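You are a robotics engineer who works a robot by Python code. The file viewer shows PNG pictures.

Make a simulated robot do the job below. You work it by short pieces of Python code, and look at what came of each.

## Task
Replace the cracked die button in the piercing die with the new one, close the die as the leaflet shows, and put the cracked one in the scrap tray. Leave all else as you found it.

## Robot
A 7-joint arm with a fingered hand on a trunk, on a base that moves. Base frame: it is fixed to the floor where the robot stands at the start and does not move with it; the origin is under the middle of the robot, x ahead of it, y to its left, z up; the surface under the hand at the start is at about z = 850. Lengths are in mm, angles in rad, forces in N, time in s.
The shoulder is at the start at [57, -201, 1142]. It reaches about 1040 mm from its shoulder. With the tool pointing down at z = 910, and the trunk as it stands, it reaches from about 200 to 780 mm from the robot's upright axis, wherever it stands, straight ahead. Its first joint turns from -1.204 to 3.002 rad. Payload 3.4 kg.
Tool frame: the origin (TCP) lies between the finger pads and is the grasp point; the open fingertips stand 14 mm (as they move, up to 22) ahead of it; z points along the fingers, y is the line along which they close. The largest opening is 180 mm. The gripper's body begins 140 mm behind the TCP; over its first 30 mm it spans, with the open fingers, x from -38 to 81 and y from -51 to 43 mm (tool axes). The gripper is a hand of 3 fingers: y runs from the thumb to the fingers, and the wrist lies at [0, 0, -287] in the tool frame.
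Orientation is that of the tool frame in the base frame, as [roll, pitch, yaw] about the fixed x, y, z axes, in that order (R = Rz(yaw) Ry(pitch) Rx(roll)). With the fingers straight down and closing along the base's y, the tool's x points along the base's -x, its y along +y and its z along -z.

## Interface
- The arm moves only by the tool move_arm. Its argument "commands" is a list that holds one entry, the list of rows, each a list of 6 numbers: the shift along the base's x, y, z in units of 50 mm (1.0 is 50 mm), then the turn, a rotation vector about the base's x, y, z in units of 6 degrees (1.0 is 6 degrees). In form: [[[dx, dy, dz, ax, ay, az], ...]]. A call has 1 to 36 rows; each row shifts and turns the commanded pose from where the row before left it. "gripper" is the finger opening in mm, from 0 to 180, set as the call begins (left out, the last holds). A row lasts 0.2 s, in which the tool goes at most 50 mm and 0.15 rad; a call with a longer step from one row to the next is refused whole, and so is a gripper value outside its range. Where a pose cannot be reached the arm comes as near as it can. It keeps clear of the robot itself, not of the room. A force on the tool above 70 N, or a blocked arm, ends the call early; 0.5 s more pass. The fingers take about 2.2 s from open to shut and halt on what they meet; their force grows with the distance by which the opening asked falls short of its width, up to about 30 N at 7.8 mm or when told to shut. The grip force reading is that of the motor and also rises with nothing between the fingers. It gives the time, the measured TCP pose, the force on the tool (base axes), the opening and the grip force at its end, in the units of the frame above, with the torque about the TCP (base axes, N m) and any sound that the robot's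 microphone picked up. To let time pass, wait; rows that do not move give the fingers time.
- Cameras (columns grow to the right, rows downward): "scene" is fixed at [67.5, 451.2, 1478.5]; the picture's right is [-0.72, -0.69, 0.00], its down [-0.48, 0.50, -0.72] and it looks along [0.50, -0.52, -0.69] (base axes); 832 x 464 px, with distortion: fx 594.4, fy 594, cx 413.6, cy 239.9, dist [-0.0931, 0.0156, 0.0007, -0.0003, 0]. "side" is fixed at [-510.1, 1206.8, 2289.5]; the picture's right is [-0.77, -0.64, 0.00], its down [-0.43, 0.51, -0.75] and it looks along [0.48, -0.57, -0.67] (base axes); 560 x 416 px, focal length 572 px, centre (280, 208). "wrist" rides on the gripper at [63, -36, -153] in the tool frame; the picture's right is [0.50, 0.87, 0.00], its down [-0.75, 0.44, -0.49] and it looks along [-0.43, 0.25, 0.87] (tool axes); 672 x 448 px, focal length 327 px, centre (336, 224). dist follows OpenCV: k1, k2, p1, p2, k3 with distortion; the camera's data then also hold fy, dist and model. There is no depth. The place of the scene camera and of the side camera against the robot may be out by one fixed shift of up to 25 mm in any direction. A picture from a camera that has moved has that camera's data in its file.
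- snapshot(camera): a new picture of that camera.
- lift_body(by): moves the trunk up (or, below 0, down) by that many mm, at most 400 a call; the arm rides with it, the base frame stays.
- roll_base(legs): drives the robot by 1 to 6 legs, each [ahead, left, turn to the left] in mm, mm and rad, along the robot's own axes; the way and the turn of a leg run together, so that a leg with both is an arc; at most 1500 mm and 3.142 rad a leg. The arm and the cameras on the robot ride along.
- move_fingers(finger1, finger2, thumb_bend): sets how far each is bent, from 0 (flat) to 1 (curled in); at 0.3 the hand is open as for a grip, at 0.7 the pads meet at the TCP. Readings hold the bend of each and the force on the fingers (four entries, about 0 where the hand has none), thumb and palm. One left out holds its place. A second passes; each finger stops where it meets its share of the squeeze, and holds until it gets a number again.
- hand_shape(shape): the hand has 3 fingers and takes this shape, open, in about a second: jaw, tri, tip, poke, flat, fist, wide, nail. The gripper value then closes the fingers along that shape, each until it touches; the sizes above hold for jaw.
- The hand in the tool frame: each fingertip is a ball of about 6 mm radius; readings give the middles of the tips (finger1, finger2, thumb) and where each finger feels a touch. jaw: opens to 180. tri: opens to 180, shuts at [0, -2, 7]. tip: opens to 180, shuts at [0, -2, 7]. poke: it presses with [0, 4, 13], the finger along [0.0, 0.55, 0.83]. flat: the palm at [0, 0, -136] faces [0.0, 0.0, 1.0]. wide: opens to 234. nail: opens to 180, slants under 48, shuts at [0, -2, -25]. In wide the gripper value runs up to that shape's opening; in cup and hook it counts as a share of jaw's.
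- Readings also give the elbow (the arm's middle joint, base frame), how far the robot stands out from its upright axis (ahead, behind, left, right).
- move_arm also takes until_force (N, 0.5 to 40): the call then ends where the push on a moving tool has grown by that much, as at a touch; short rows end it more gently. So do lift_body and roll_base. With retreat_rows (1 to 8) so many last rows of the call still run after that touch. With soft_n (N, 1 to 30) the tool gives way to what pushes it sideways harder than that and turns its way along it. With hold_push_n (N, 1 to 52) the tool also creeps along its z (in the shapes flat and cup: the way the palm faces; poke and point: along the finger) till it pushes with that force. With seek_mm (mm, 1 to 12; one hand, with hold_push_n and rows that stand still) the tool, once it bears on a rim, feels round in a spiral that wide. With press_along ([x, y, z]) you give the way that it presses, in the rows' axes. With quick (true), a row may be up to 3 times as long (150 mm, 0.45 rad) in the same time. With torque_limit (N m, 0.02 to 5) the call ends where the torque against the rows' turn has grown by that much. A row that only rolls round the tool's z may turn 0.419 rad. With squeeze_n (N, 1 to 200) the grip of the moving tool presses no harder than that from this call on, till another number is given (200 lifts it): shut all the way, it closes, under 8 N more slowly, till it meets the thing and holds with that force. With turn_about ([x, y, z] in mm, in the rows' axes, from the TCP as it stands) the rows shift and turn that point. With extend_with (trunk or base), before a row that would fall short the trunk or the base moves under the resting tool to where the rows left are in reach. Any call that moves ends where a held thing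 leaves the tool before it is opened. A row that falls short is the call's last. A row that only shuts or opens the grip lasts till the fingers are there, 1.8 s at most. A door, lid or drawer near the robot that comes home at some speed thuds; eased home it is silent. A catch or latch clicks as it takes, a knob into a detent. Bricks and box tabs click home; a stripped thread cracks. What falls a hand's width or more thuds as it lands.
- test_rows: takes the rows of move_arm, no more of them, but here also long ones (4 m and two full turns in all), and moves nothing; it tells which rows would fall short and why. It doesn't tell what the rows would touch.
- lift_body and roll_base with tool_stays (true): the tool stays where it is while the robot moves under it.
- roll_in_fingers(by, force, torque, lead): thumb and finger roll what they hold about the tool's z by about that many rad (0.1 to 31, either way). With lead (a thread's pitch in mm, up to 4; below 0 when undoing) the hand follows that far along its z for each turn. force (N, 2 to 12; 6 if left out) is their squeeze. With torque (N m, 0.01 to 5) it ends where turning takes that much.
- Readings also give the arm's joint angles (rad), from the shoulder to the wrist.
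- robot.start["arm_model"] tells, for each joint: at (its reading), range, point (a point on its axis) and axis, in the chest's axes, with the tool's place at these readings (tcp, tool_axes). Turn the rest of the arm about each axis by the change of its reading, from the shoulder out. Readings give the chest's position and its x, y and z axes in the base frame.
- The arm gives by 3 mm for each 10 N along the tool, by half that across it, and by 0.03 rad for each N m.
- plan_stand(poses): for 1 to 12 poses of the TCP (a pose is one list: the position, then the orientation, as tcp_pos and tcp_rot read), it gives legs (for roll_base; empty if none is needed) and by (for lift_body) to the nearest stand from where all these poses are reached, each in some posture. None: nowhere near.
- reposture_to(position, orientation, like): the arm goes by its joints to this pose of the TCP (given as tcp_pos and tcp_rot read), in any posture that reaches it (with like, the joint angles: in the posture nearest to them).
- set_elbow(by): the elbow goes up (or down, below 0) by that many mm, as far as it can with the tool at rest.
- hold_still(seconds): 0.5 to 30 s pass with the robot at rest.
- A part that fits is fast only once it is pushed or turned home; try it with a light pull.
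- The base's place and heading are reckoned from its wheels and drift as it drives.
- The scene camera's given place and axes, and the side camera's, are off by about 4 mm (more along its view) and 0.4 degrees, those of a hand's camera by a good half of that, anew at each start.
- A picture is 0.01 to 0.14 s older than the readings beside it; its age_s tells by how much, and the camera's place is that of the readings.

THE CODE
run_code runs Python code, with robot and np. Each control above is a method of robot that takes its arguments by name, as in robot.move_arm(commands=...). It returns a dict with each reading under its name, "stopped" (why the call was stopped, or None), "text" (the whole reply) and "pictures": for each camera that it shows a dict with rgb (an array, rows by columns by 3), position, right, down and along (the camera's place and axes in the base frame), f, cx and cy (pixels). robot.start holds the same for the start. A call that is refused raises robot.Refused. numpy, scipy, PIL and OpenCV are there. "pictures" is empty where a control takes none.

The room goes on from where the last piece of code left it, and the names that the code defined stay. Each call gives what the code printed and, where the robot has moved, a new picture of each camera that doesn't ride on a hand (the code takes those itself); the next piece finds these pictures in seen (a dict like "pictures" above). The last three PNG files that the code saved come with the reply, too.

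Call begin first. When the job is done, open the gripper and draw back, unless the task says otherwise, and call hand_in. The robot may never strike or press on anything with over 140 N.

Request:
begin()

```text
The code runs in /workdir/runs/start0.
time: 0.0
tcp_pos: [439.8, 49.1, 1073.0]
tcp_rot: [3.139, -0.001, 3.14]
force: [0.2, -0.4, -0.4]
torque: [0.01, -0.04, 0.06]
gripper_width: 180.0
grip_force: 0.0
shape: jaw
bend: [0.3, 0.3, 0.3]
finger forces: [0.1, 0.1, 0.1, 0.1, 0.0, 0.1]
fingertips: [[82.8, 48.6, 6.5], [-82.7, 48.1, 6.8], [-0.1, -96.3, 7.0]]
joint angles: [1.941, 0.295, -1.293, 1.637, -1.302, 1.895, 2.99]
elbow: [421.8, -282.1, 1243.6]
trunk travel left (down, up): [-250.0, 292.0]
robot x, y, heading: [-3.5, -1.5, 0.005]
stands out: [551.0, 255.0, 238.0, 359.0]
chest position: [42.6, -3.5, 1143.2]
chest axes: [[0.9918, 0.0003, -0.1274], [0.0, 1.0, 0.0024], [0.1274, -0.0024, 0.9918]]
at 0 s; pictures: scene, side
```

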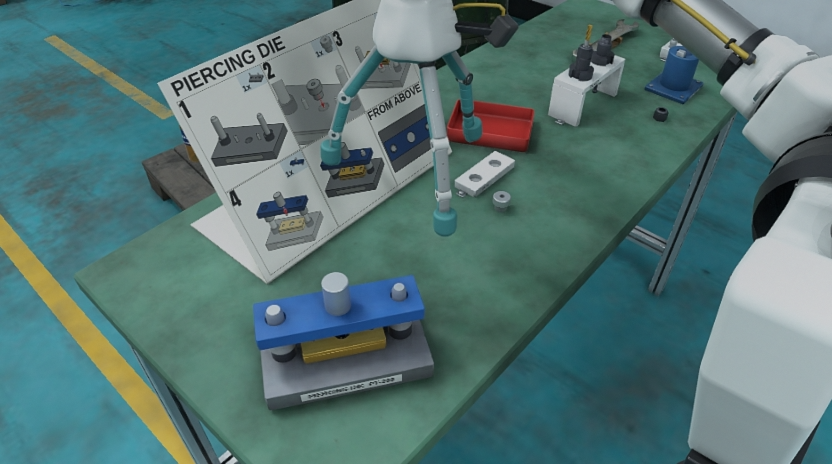

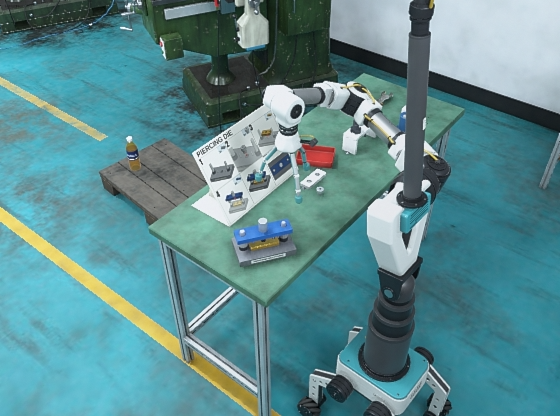

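```python
import numpy as np, cv2
from PIL import Image
print(robot.start.keys())
print(robot.start['arm_model'])
def save(p,name,scale=1,crop=None):
    im=Image.fromarray(np.asarray(p['rgb']).astype(np.uint8))
    if crop: im=im.crop(crop)
    if scale!=1: im=im.resize((int(im.width*scale),int(im.height*scale)),Image.LANCZOS)
    im.save(name)
r=robot.snapshot(camera='wrist')
print(r.keys()); print(r['text'])
w=r['pictures']['wrist']
print({k:v for k,v in w.items() if k!='rgb'})
save(w,'w.png',2)
s=robot.start['pictures']['scene']
print({k:v for k,v in s.items() if k!='rgb'})
save(s,'s1.png',4,(150,0,470,290))
save(s,'s2.png',4,(420,20,720,240))
```

```text
dict_keys(['stopped', 'text', 'time', 'tcp_pos', 'tcp_rot', 'force', 'torque', 'gripper_width', 'grip_force', 'shape', 'bend', 'finger forces', 'fingertips', 'joint angles', 'elbow', 'trunk travel left (down, up)', 'robot x, y, heading', 'stands out', 'chest position', 'chest axes', 'pictures', 'arm_model'])
{'at': [1.94046, 0.29461, -1.29364, 1.63677, -1.30236, 1.89473, 2.98957], 'range': [[-1.15192, 2.96706], [-0.40143, 2.56563], [-2.56563, 2.56563], [0.03491, 2.51327], [-2.86234, 2.86234], [-2.00713, 2.00713], [-3.00197, 3.00197]], 'point': [[15.5, -123.3, 0.5], [15.5, -198.2, 0.7], [118.3, -231.7, 41.1], [363.4, -280.1, 146.7], [403.8, -180.8, 196.2], [363.2, 55.8, 267.5], [370.4, 55.6, 213.0]], 'axis': [[-0.0003, -1.0, 0.0024], [0.3649, -0.0023, -0.931], [0.8908, -0.2897, 0.3499], [-0.4251, -0.2597, 0.8671], [0.1013, 0.9383, 0.3307], [-0.98, 0.1514, -0.1292], [0.1302, -0.0038, -0.9915]], 'slides': [False, False, False, False, False, False, False], 'tcp': [400.6, 54.8, -17.2], 'tool_axes': [[-0.9915, -0.0001, -0.1302], [0.0004, 1.0, -0.0038], [0.1302, -0.0038, -0.9915]]}
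dict_keys(['stopped', 'text', 'taken', 'pictures'])
taken
{'position': array([ 376.2,   13. , 1226.1]), 'right': array([-4.990e-01,  8.666e-01, -5.000e-04]), 'down': array([0.7546, 0.4349, 0.4914]), 'along': array([ 0.4261,  0.2449, -0.8709]), 'f': 327.3, 'cx': 336.0, 'cy': 224.0, 'age_s': 0.072}
{'position': array([  67.5,  451.2, 1478.5]), 'right': array([-0.7241, -0.6897,  0.    ]), 'down': array([-0.4761,  0.4998, -0.7236]), 'along': array([ 0.4991, -0.5239, -0.6903]), 'f': 594.4, 'cx': 413.6, 'cy': 239.9, 'fy': 594.0, 'dist': array([-0.0931,  0.0156,  0.0007, -0.0003,  0.    ]), 'model': 'radial', 'age_s': 0.097}
at 0 s; pictures: w.png, s1.png, s2.png
```

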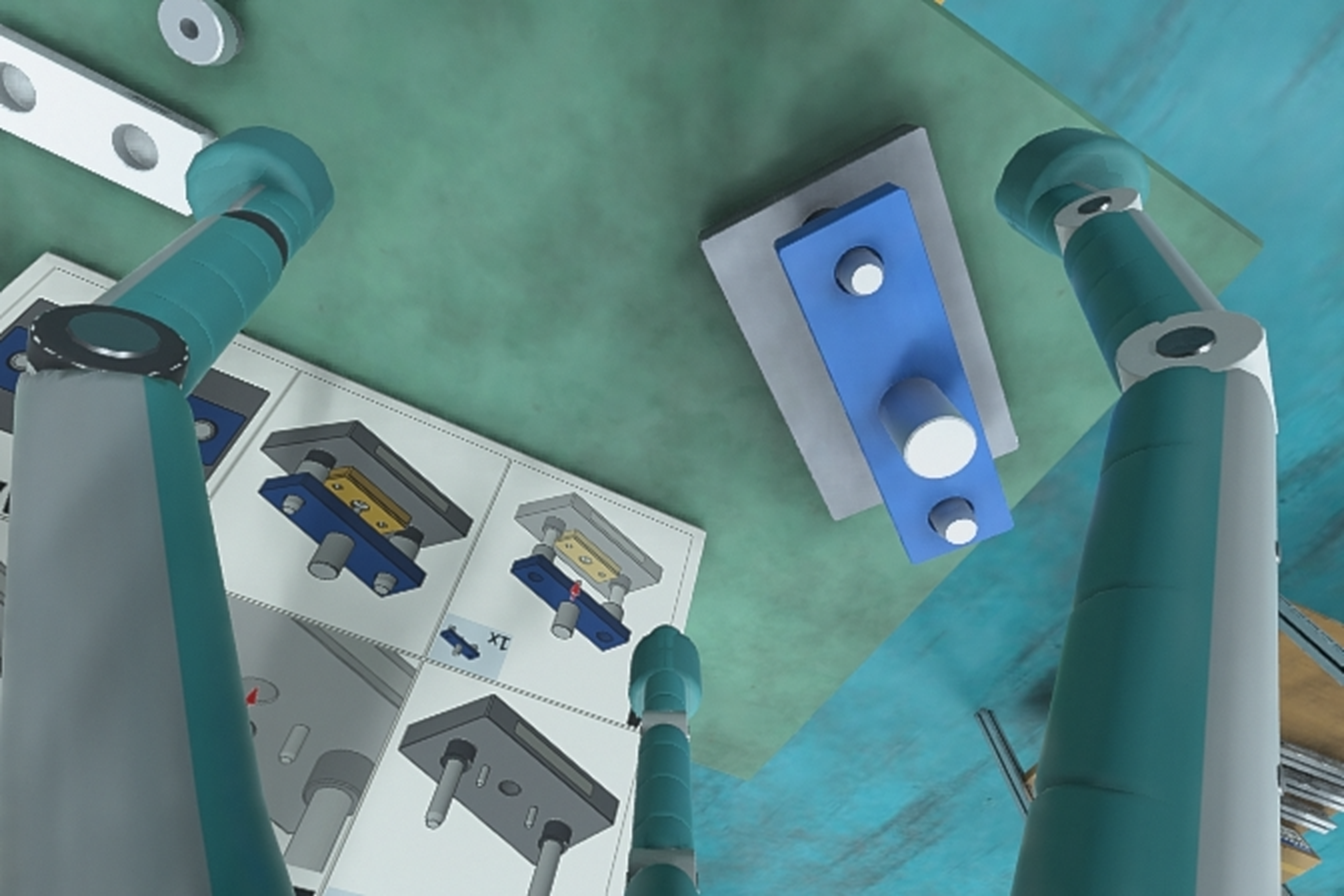

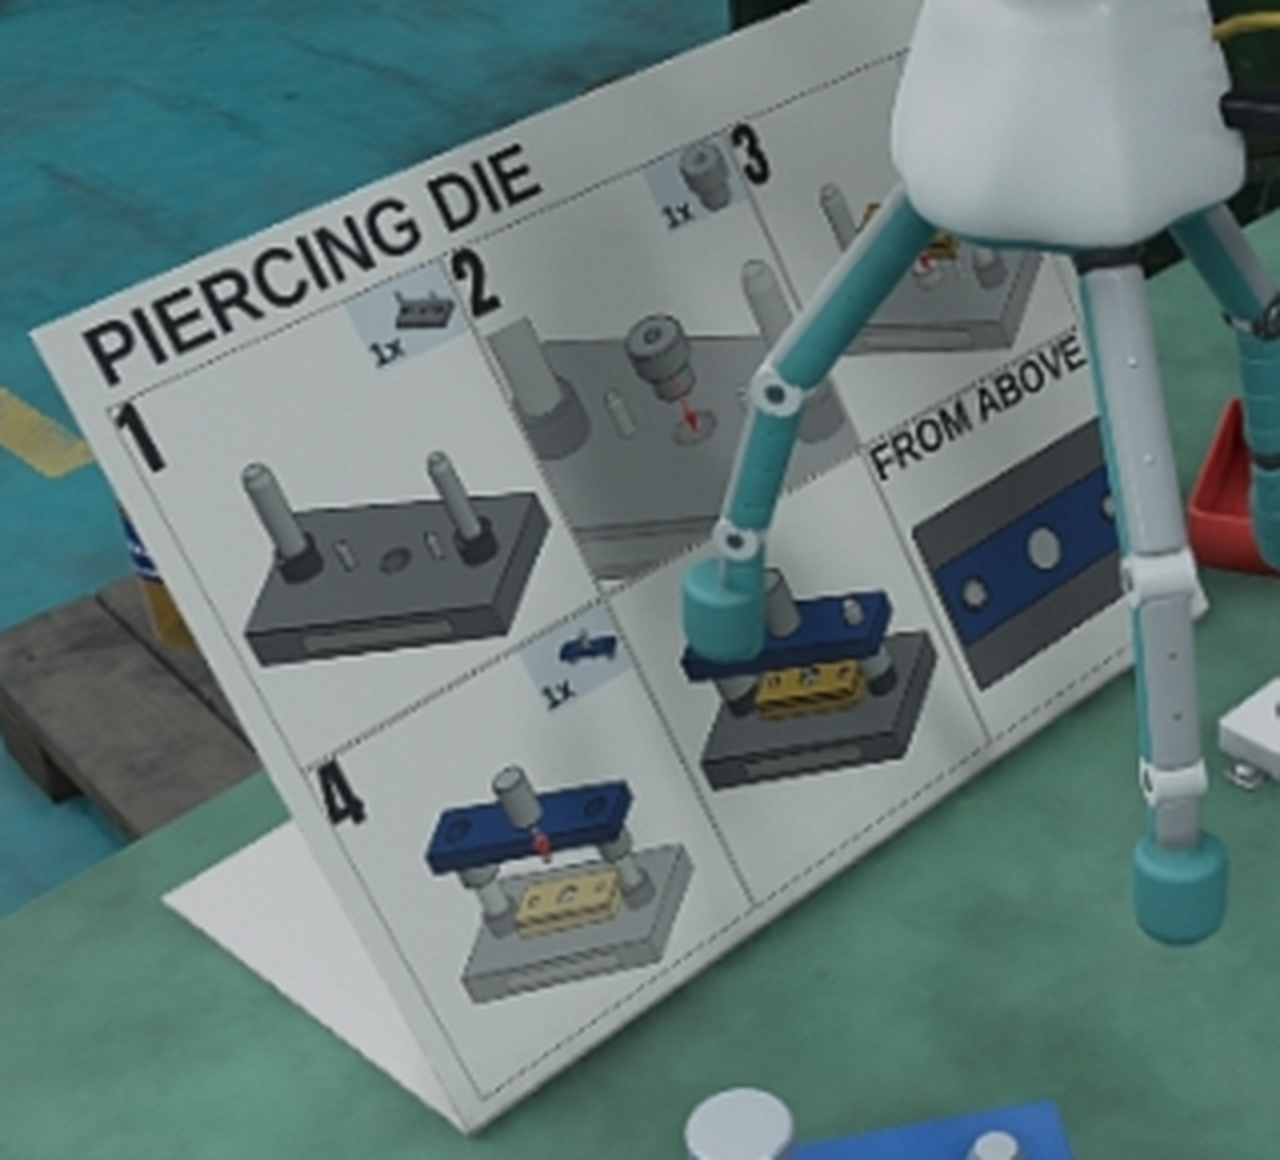

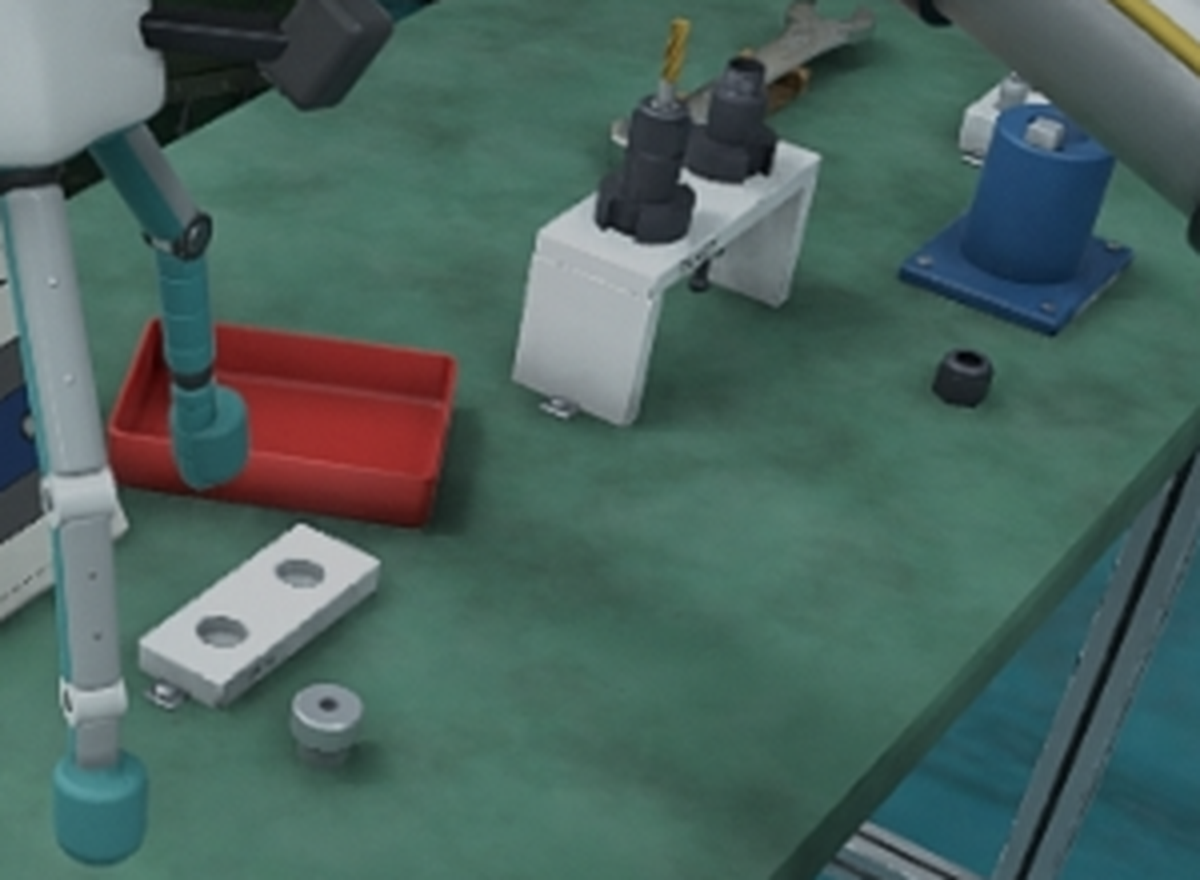

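```python
from scipy.spatial.transform import Rotation as Rot
def ray(p,u,v):
    if 'dist' in p:
        K=np.array([[p['f'],0,p['cx']],[0,p.get('fy',p['f']),p['cy']],[0,0,1.]])
        x,y=cv2.undistortPoints(np.array([[[u,v]]],float),K,np.array(p['dist'],float))[0,0]
    else:
        x=(u-p['cx'])/p['f']; y=(v-p['cy'])/p['f']
    d=np.array(p['along'])+x*np.array(p['right'])+y*np.array(p['down'])
    return np.array(p['position'],float), d/np.linalg.norm(d)
def onz(p,u,v,z):
    o,d=ray(p,u,v); return o+d*(z-o[2])/d[2]
def proj(p,X):
    X=np.atleast_2d(np.array(X,float))-np.array(p['position'])
    c=np.stack([X@np.array(p['right']),X@np.array(p['down']),X@np.array(p['along'])],1)
    if 'dist' in p:
        K=np.array([[p['f'],0,p['cx']],[0,p.get('fy',p['f']),p['cy']],[0,0,1.]])
        return cv2.projectPoints(c,np.zeros(3),np.zeros(3),K,np.array(p['dist'],float))[0][:,0]
    return np.stack([p['cx']+p['f']*c[:,0]/c[:,2],p['cy']+p['f']*c[:,1]/c[:,2]],1)
def tri(obs):
    A=np.zeros((3,3));b=np.zeros(3);rs=[]
    for p,u,v in obs:
        o,d=ray(p,u,v);M=np.eye(3)-np.outer(d,d);A+=M;b+=M@o;rs.append((o,M))
    X=np.linalg.solve(A,b)
    return X,[round(float(np.linalg.norm(M@(X-o))),1) for o,M in rs]
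np.set_printoptions(precision=2,suppress=True,linewidth=160)
w0=w;s0=s
print('shank top',tri([(s0,335,280),(w0,470,223)]))
print('post R',tri([(s0,399,288),(w0,433,139)]))
print('post L',tri([(s0,273,311),(w0,480,265)]))
print('new btn',tri([(s0,502,196),(w0,95,14)]))
print('leaf corner',tri([(s0,267,283),(w0,353,265)]))
for n,(u,v) in dict(trayA=(447,140),trayB=(527,150),holdA=(457,190),holdB=(475,197),holdC=(515,165),leafR=(452,152),leafL=(267,283),dieFL=(270,411),dieFR=(433,377),tabC=(76,276),tabE=(408,464),tabE2=(734,108)).items():
    print(n,onz(s0,u,v,850))
save(s0,'s1.png',5,(230,250,450,430))
save(robot.start['pictures']['side'],'s2.png',4,(140,60,470,320))
```

```text
shank top (array([441.19, 182.93, 981.88]), [3.8, 3.8])
post R (array([401.42, 121.75, 951.02]), [2.9, 2.9])
post L (array([481.73, 247.28, 949.82]), [2.8, 2.8])
new btn (array([ 471.58, -185.13,  871.36]), [4.0, 4.0])
leaf corner (array([616.6 , 179.23, 839.55]), [3.6, 3.6])
trayA [ 663.28 -264.6   850.  ]
trayB [ 536.22 -342.27  850.  ]
holdA [ 552.99 -164.27  850.  ]
holdB [ 519.33 -170.88  850.  ]
holdC [ 524.55 -289.42  850.  ]
leafR [ 631.22 -241.81  850.  ]
leafL [612.2  183.64 850.  ]
dieFL [442.23 305.16 850.  ]
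dieFR [334.8  135.78 850.  ]
tabC [830.87 375.18 850.  ]
tabE [278.2  238.99 850.  ]
tabE2 [ 313.38 -775.74  850.  ]
at 0 s; pictures: s1.png, s2.png
```

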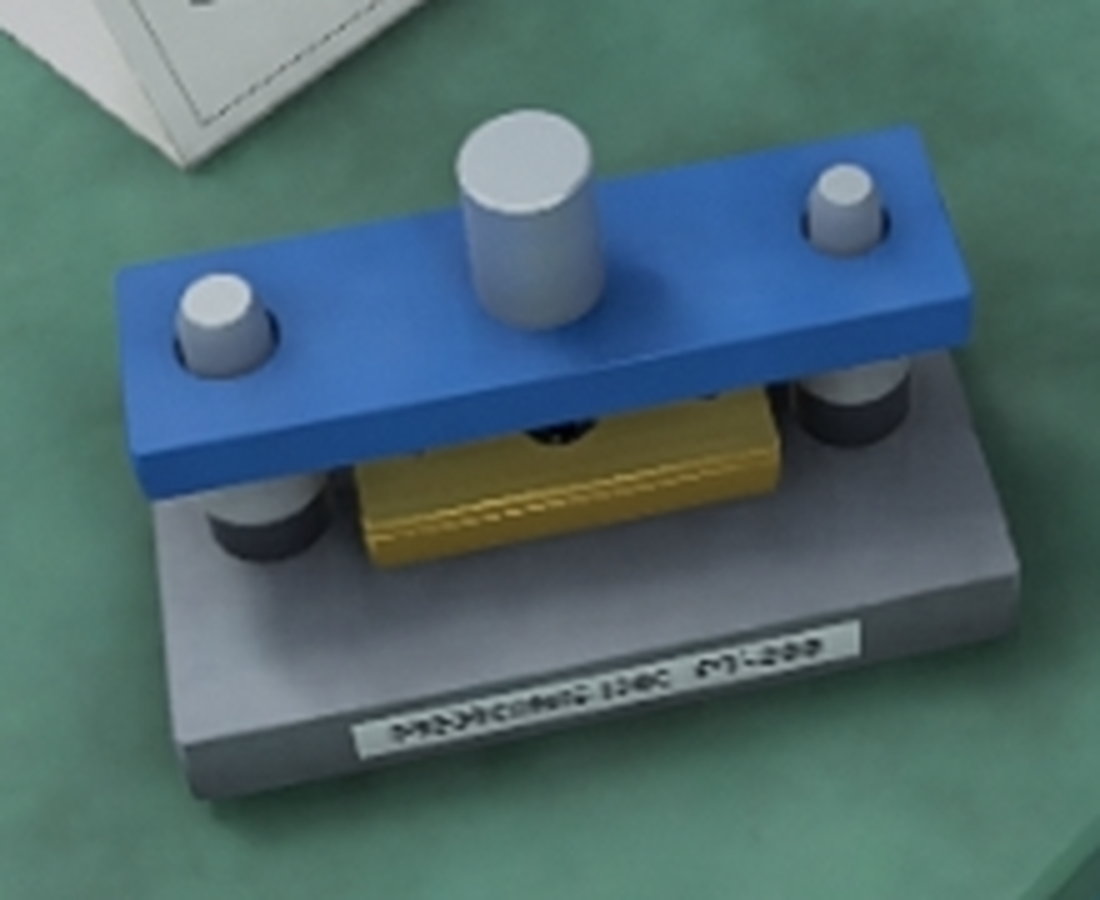

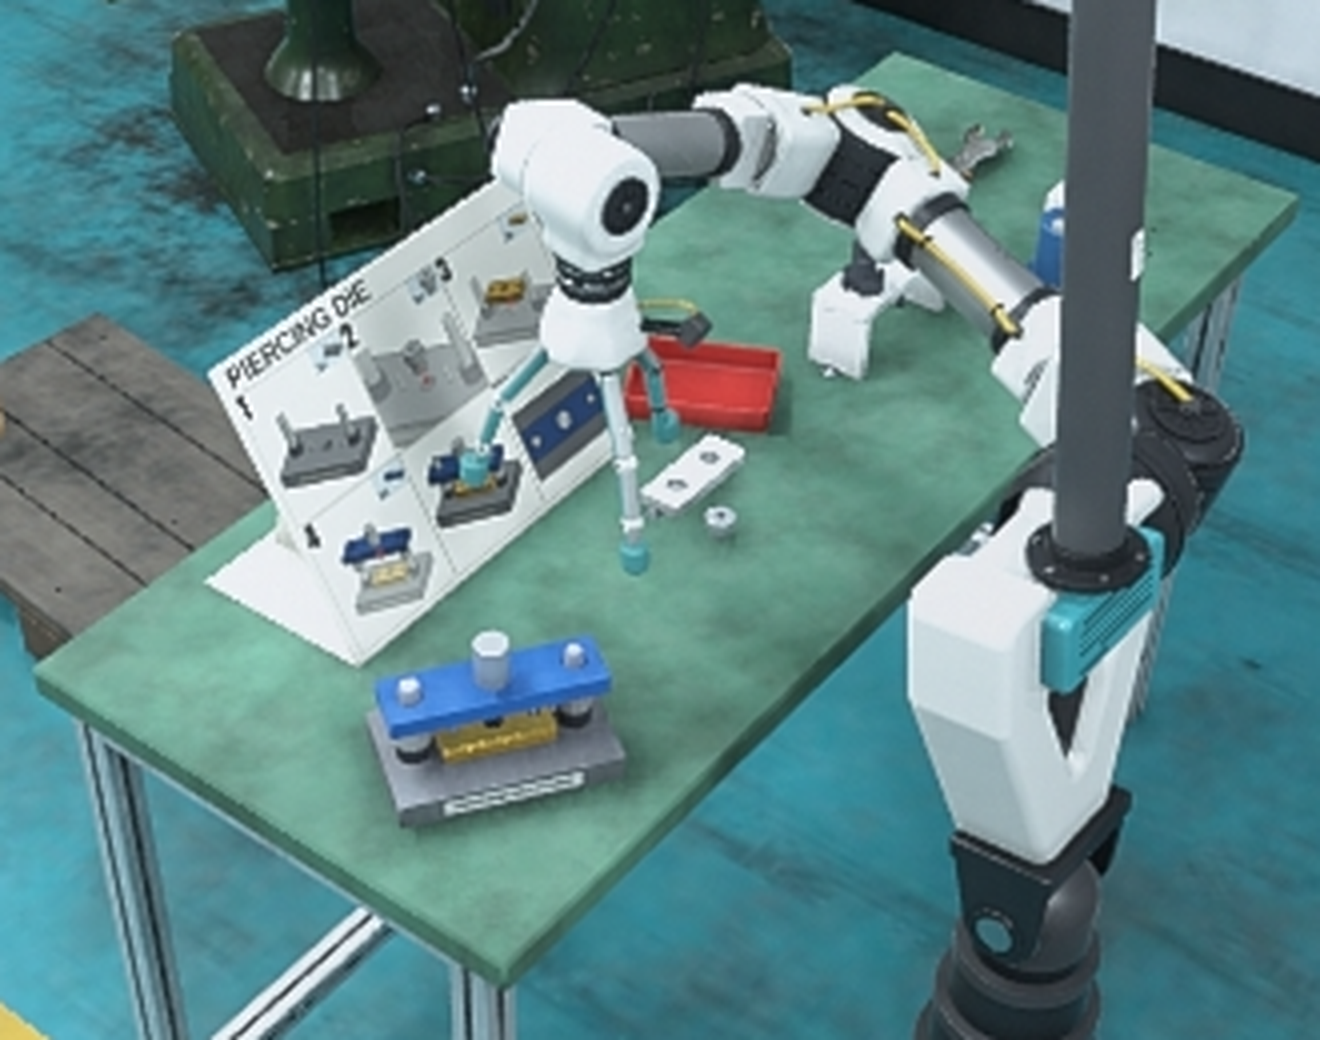

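```python
last=robot.start
def RR(rpy): return Rot.from_euler('xyz',rpy).as_matrix()
def Rdown(yaw_deg):  # yaw_deg=0 : start orientation (tool y along base +y)
    return Rot.from_euler('z',yaw_deg,degrees=True).as_matrix()@np.diag([-1.,1,-1])
def pose(r=None):
    r=r or last
    return np.array(r['tcp_pos'],float),RR(r['tcp_rot'])
def show(r):
    print('t',r['time'],'stop',r['stopped'],'pos',r['tcp_pos'],'rot',r['tcp_rot'],'F',r['force'],'T',r['torque'],'w',r['gripper_width'],'gf',r['grip_force'])
def mkrows(dp,rv,step=30,astep=0.12):
    n=int(max(1,np.ceil(np.linalg.norm(dp)/step),np.ceil(np.linalg.norm(rv)/astep)))
    return [list(np.r_[np.array(dp)/n/50,np.array(rv)/n/np.radians(6)].astype(float)) for _ in range(n)]
def run(rows,quiet=False,**kw):
    global last
    rows=[[float(x) for x in r] for r in rows]
    for i in range(0,len(rows),36):
        last=robot.move_arm(commands=[rows[i:i+36]],**kw)
        if last['stopped']: break
    if not quiet: show(last)
    return last
def delta(p=None,R=None):
    p0,R0=pose()
    dp=np.zeros(3) if p is None else np.array(p,float)-p0
    rv=np.zeros(3) if R is None else Rot.from_matrix(R@R0.T).as_rotvec()
    return dp,rv
def goto(p=None,R=None,step=30,astep=0.12,**kw):
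    dp,rv=delta(p,R)
    return run(mkrows(dp,rv,step,astep),**kw)
def rel(dp,rv=(0,0,0),step=30,astep=0.12,**kw):
    return run(mkrows(np.array(dp,float),np.array(rv,float),step,astep),**kw)
def test(p=None,R=None):
    dp,rv=delta(p,R)
    rows=mkrows(dp,rv,45,0.14)[:36]
    t=robot.test_rows(commands=[[[float(x) for x in r] for r in rows]]); print(t['text']); return t
def snap(c='wrist'):
    p=robot.snapshot(camera=c)['pictures'][c]; p['tcp']=pose(); return p
test([450,-90,1100],Rdown(-30))
```

```text
every row is in reach
fingertips at the last pose, as now bent (base frame): [[402.0, -6.0, 1094.0], [546.0, -88.0, 1095.0], [402.0, -172.0, 1095.0]]
at 0 s; pictures: scene, side
```

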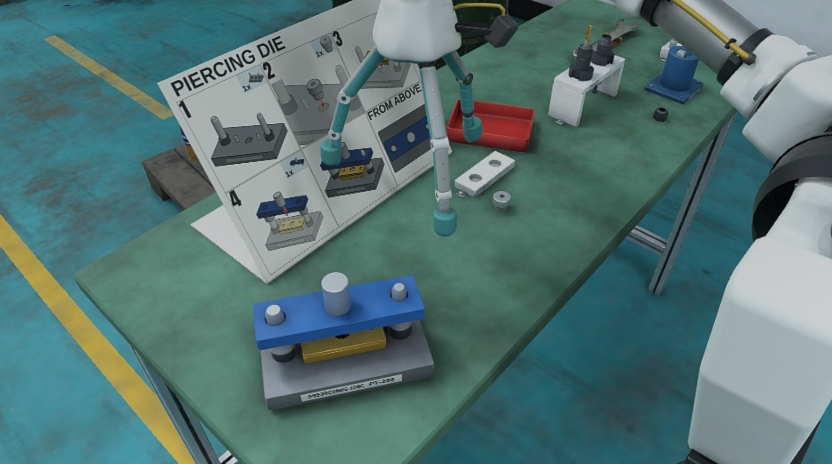

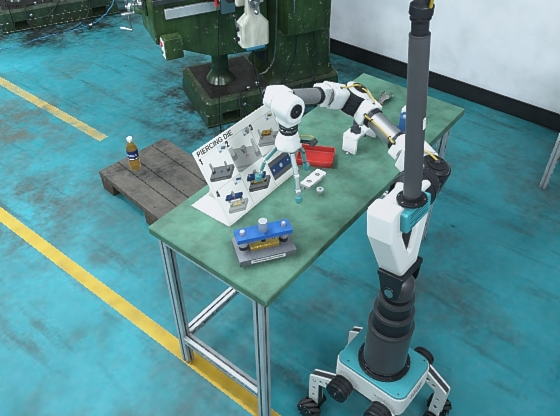

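```python
goto([450,-90,1100],Rdown(-30))
print(last['joint angles'],last['elbow'])
w1=snap(); 
Image.fromarray(w1['rgb']).rotate(180).resize((1344,896),Image.LANCZOS).save('w.png')
```

```text
t 2.6 stop None pos [450.7, -87.1, 1100.6] rot [-3.137, -0.004, 2.617] F [-0.4, 0.3, -0.4] T [0.02, 0.02, 0.03] w 180.0 gf 0.1
[2.641, 0.588, -2.155, 1.785, -0.834, 1.482, 3.021] [270.4, -392.0, 1400.7]
at 3 s; pictures: scene, side, w.png
```

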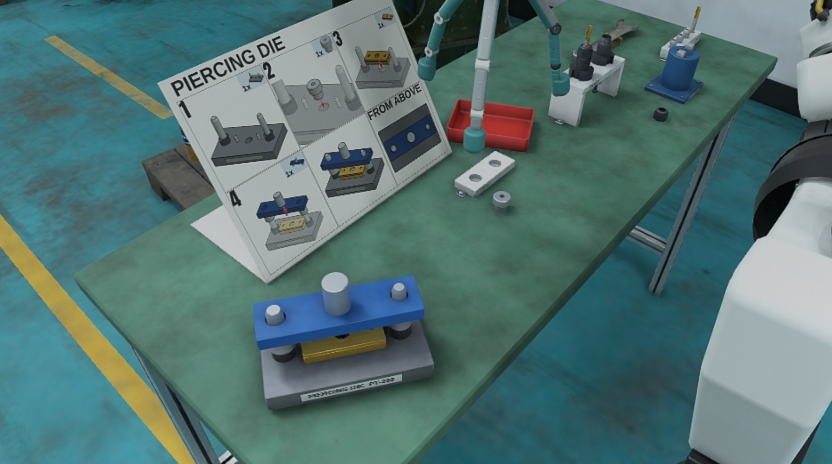

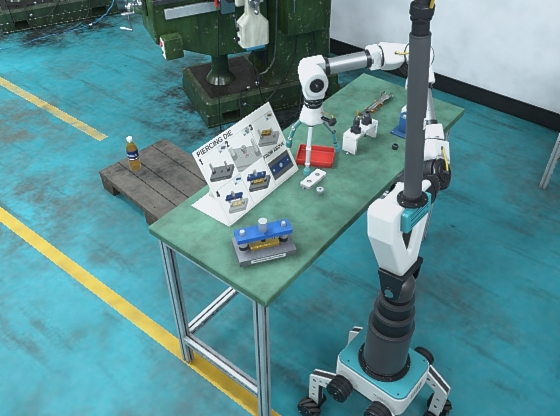

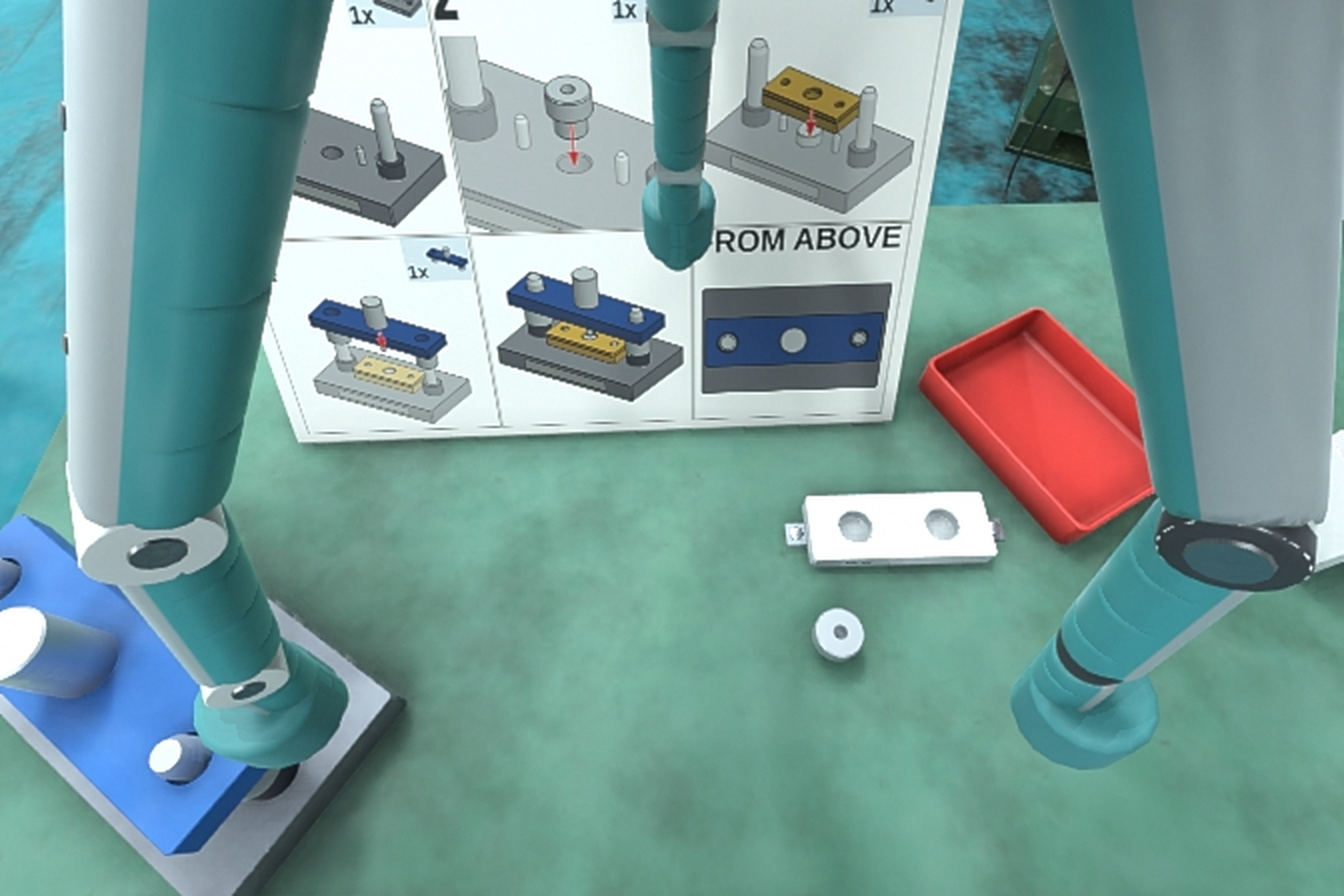

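```python
s1=seen['scene']
print('leaf topL',tri([(s1,158,82),(seen['side'],192.5,152.5)]))
Rt=Rot.from_euler('y',-20,degrees=True).as_matrix()@Rdown(0)
goto([520,-110,1090],Rt)
print(last['joint angles'],last['elbow'])
w2=snap(); 
Image.fromarray(w2['rgb']).rotate(180).resize((1344,896),Image.LANCZOS).save('w.png')
```

```text
leaf topL (array([ 721.34,  203.19, 1141.13]), [3.5, 3.5])
t 4.5 stop None pos [519.9, -109.5, 1090.8] rot [3.138, 0.352, -3.141] F [0.3, 0.3, 0.6] T [0.01, 0.02, 0.03] w 180.0 gf 0.0
[2.641, 0.688, -2.11, 1.906, -1.182, 1.311, 2.613] [256.8, -422.9, 1387.5]
at 5 s; pictures: scene, side, w.png
```

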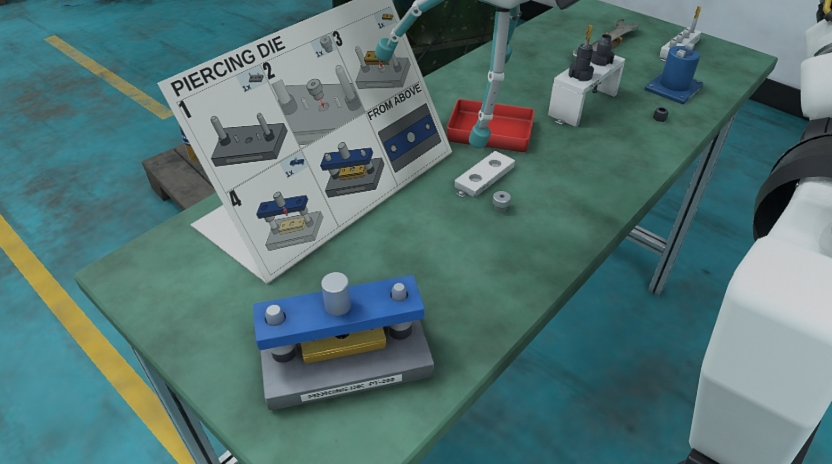

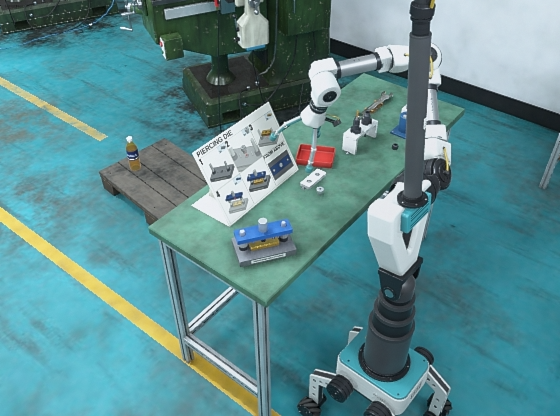

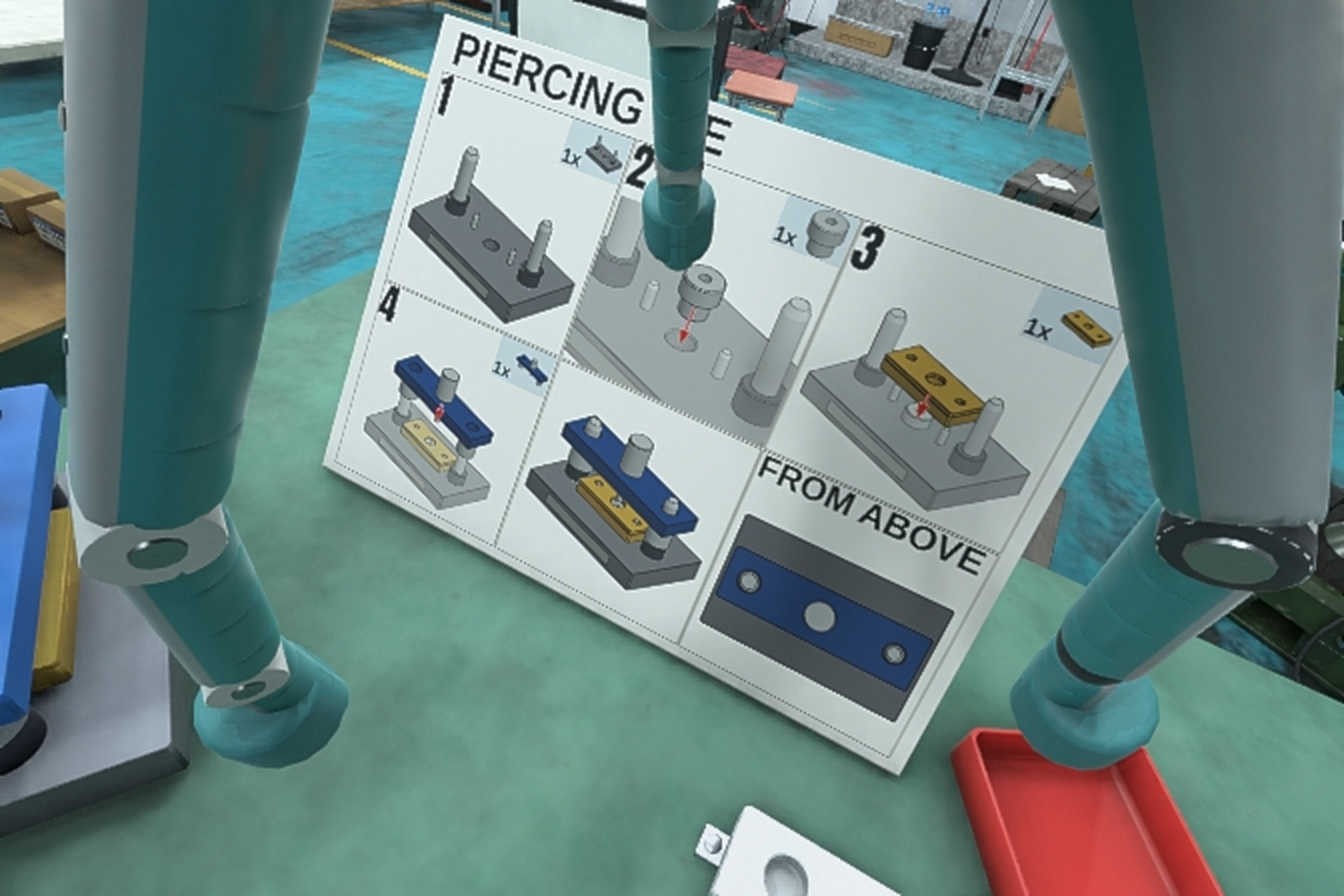

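```python
goto([420,0,1080],Rdown(57))
print(last['joint angles'],last['elbow'])
def hold(n=2,**kw): return run([[0]*6]*n,**kw)
ims=[]
for shp in ['jaw','tri','tip','nail']:
    last=robot.hand_shape(shape=shp)
    row=[]
    for g in [60,32]:
        hold(1,gripper=g,quiet=True); hold(2,quiet=True)
        print(shp,g,last['gripper_width'],last['fingertips'],last['bend'])
    p=snap('scene'); u,v=proj(p,last['tcp_pos'])[0]
    a=Image.fromarray(p['rgb']).crop((int(u-70),int(v-110),int(u+70),int(v+30))).resize((448,448),Image.LANCZOS)
    b=Image.fromarray(snap()['rgb'])
    ims.append(np.hstack([np.array(a),np.array(b)]))
Image.fromarray(np.vstack(ims[:2])).save('a.png');Image.fromarray(np.vstack(ims[2:])).save('b.png')
```

```text
t 6.9 stop None pos [419.1, -1.0, 1079.4] rot [-3.137, 0.0, -2.141] F [0.6, -0.2, -0.9] T [0.01, 0.01, -0.03] w 180.0 gf 0.0
[2.436, 0.459, -1.876, 1.803, -0.927, 1.494, 1.787] [328.6, -344.1, 1378.6]
jaw 60 59.7 [[31.9, 18.1, 7.1], [-32.4, 17.6, 6.3], [-0.5, -36.1, 7.4]] [0.57, 0.57, 0.57]
jaw 32 30.2 [[19.1, 10.8, 8.0], [-18.4, 11.0, 8.6], [-0.1, -21.3, 6.7]] [0.63, 0.63, 0.63]
tri 60 60.6 [[31.9, 17.5, 6.6], [-31.8, 17.5, 6.7], [-0.5, -37.0, 6.5]] [0.57, 0.57, 0.57]
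tri 32 33.2 [[18.9, 11.0, 6.2], [-18.7, 10.6, 7.3], [0.1, -22.3, 6.5]] [0.63, 0.63, 0.63]
tip 60 60.0 [[31.1, 17.7, 6.3], [-31.3, 17.9, 7.0], [0.6, -36.7, 7.3]] [0.57, 0.57, 0.56]
tip 32 31.2 [[18.6, 11.1, 6.7], [-19.3, 11.3, 7.2], [-0.6, -23.2, 6.9]] [0.63, 0.63, 0.63]
nail 60 59.9 [[30.4, 17.4, -8.6], [-30.8, 18.2, -9.6], [-0.2, -36.1, -9.2]] [0.59, 0.58, 0.48]
nail 32 31.6 [[19.6, 10.8, -25.3], [-19.3, 11.6, -24.3], [-0.3, -22.0, -25.4]] [0.69, 0.68, 0.48]
at 30 s; pictures: scene, side, a.png, b.png
```

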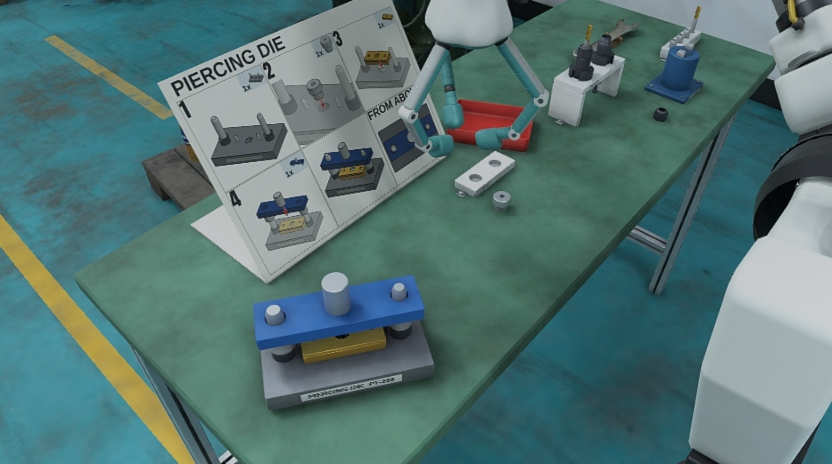

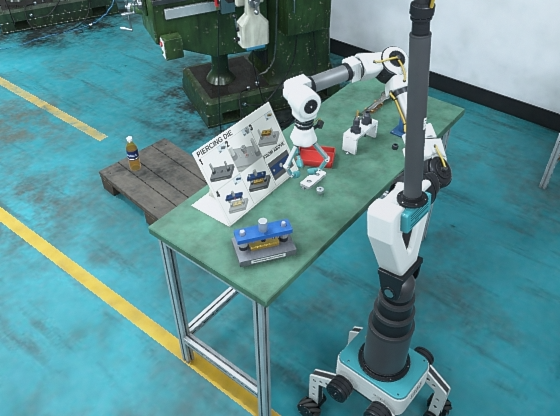

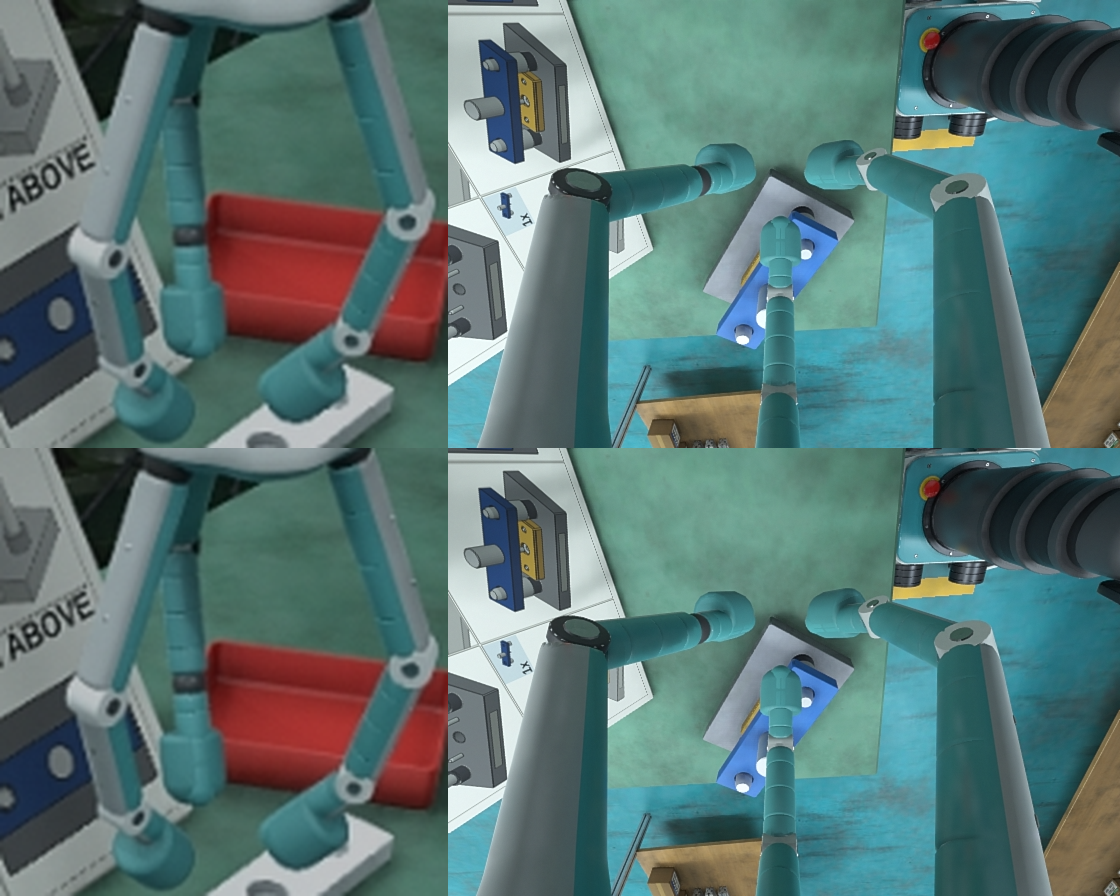

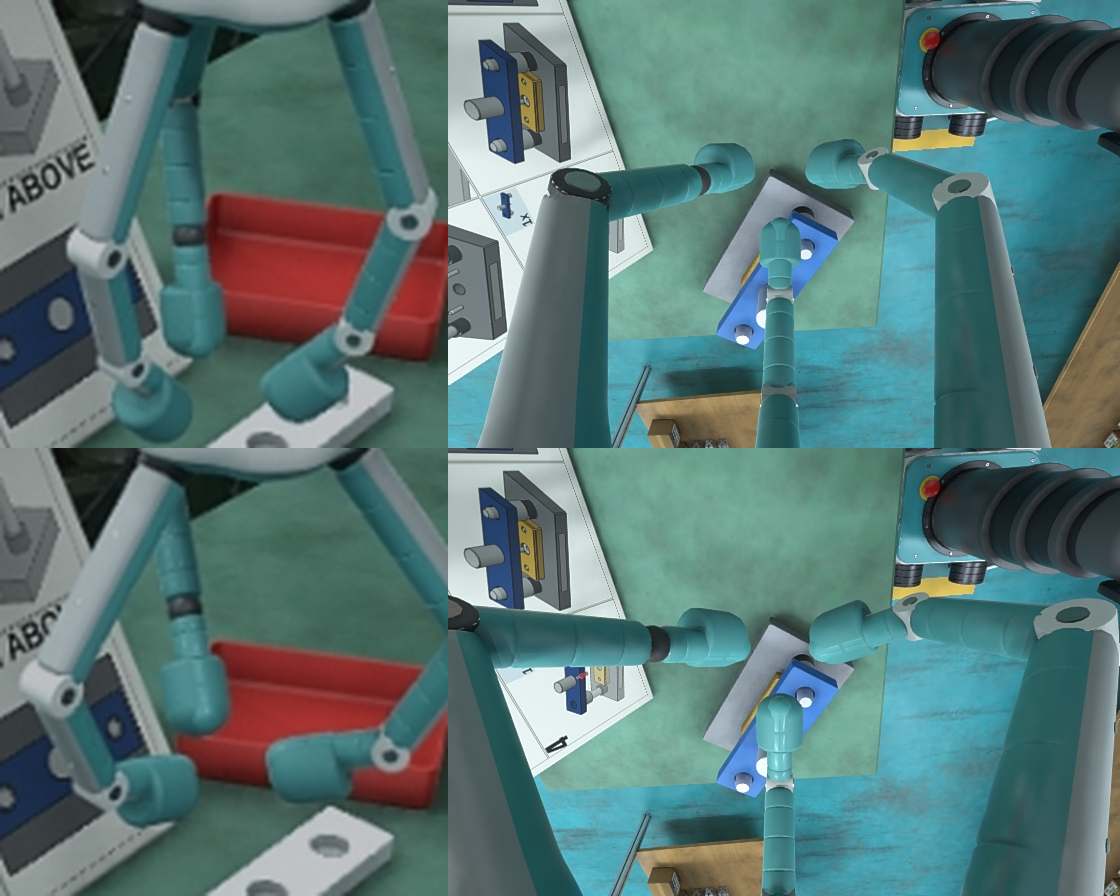

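```python
last=robot.hand_shape(shape='jaw')
hold(1,gripper=180)
V=[]
for yaw,p in [(57,[435,150,1045]),(150,[460,175,1045]),(240,[450,215,1045])]:
    t=test(p,Rdown(yaw))
    goto(p,Rdown(yaw)); hold(2,quiet=True)
    print(last['joint angles'],last['elbow'])
    V.append(snap())
for i,v in enumerate(V): save(v,f'v{i}.png',2)
```

```text
t 30.7 stop None pos [418.4, 0.5, 1080.5] rot [-3.139, 0.002, -2.141] F [0.5, 0.2, 0.4] T [0.02, 0.04, 0.01] w 178.7 gf 0.0
every row is in reach
fingertips at the last pose, as now bent (base frame): [[351.0, 105.0, 1037.0], [441.0, 244.0, 1037.0], [517.0, 96.0, 1037.0]]
t 32.7 stop None pos [436.9, 149.1, 1045.3] rot [-3.14, 0.0, -2.149] F [-0.4, 0.1, 0.2] T [0.03, -0.02, 0.01] w 178.8 gf 0.0
[2.344, 0.075, -1.871, 1.506, -0.901, 1.419, 1.855] [369.6, -200.2, 1370.2]
every row is in reach
fingertips at the last pose, as now bent (base frame): [[507.0, 90.0, 1037.0], [363.0, 173.0, 1038.0], [507.0, 256.0, 1037.0]]
t 36.5 stop None pos [460.0, 173.1, 1046.0] rot [-3.141, 0.007, -0.524] F [1.1, 0.3, -0.2] T [-0.02, -0.03, -0.02] w 178.8 gf 0.0
[2.166, 0.026, -1.672, 1.358, -1.091, 1.587, 0.265] [397.8, -179.6, 1312.2]
every row is in reach
fingertips at the last pose, as now bent (base frame): [[534.0, 263.0, 1037.0], [450.0, 119.0, 1036.0], [367.0, 263.0, 1036.0]]
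t 40.3 stop None pos [449.3, 215.6, 1043.6] rot [-3.137, 0.0, 1.043] F [0.1, -0.1, -1.0] T [-0.02, -0.05, -0.03] w 178.8 gf 0.1
[2.049, -0.087, -1.508, 1.255, -1.244, 1.703, -1.237] [412.5, -134.2, 1276.7]
at 41 s; pictures: scene, side, v0.png, v1.png, v2.png
```

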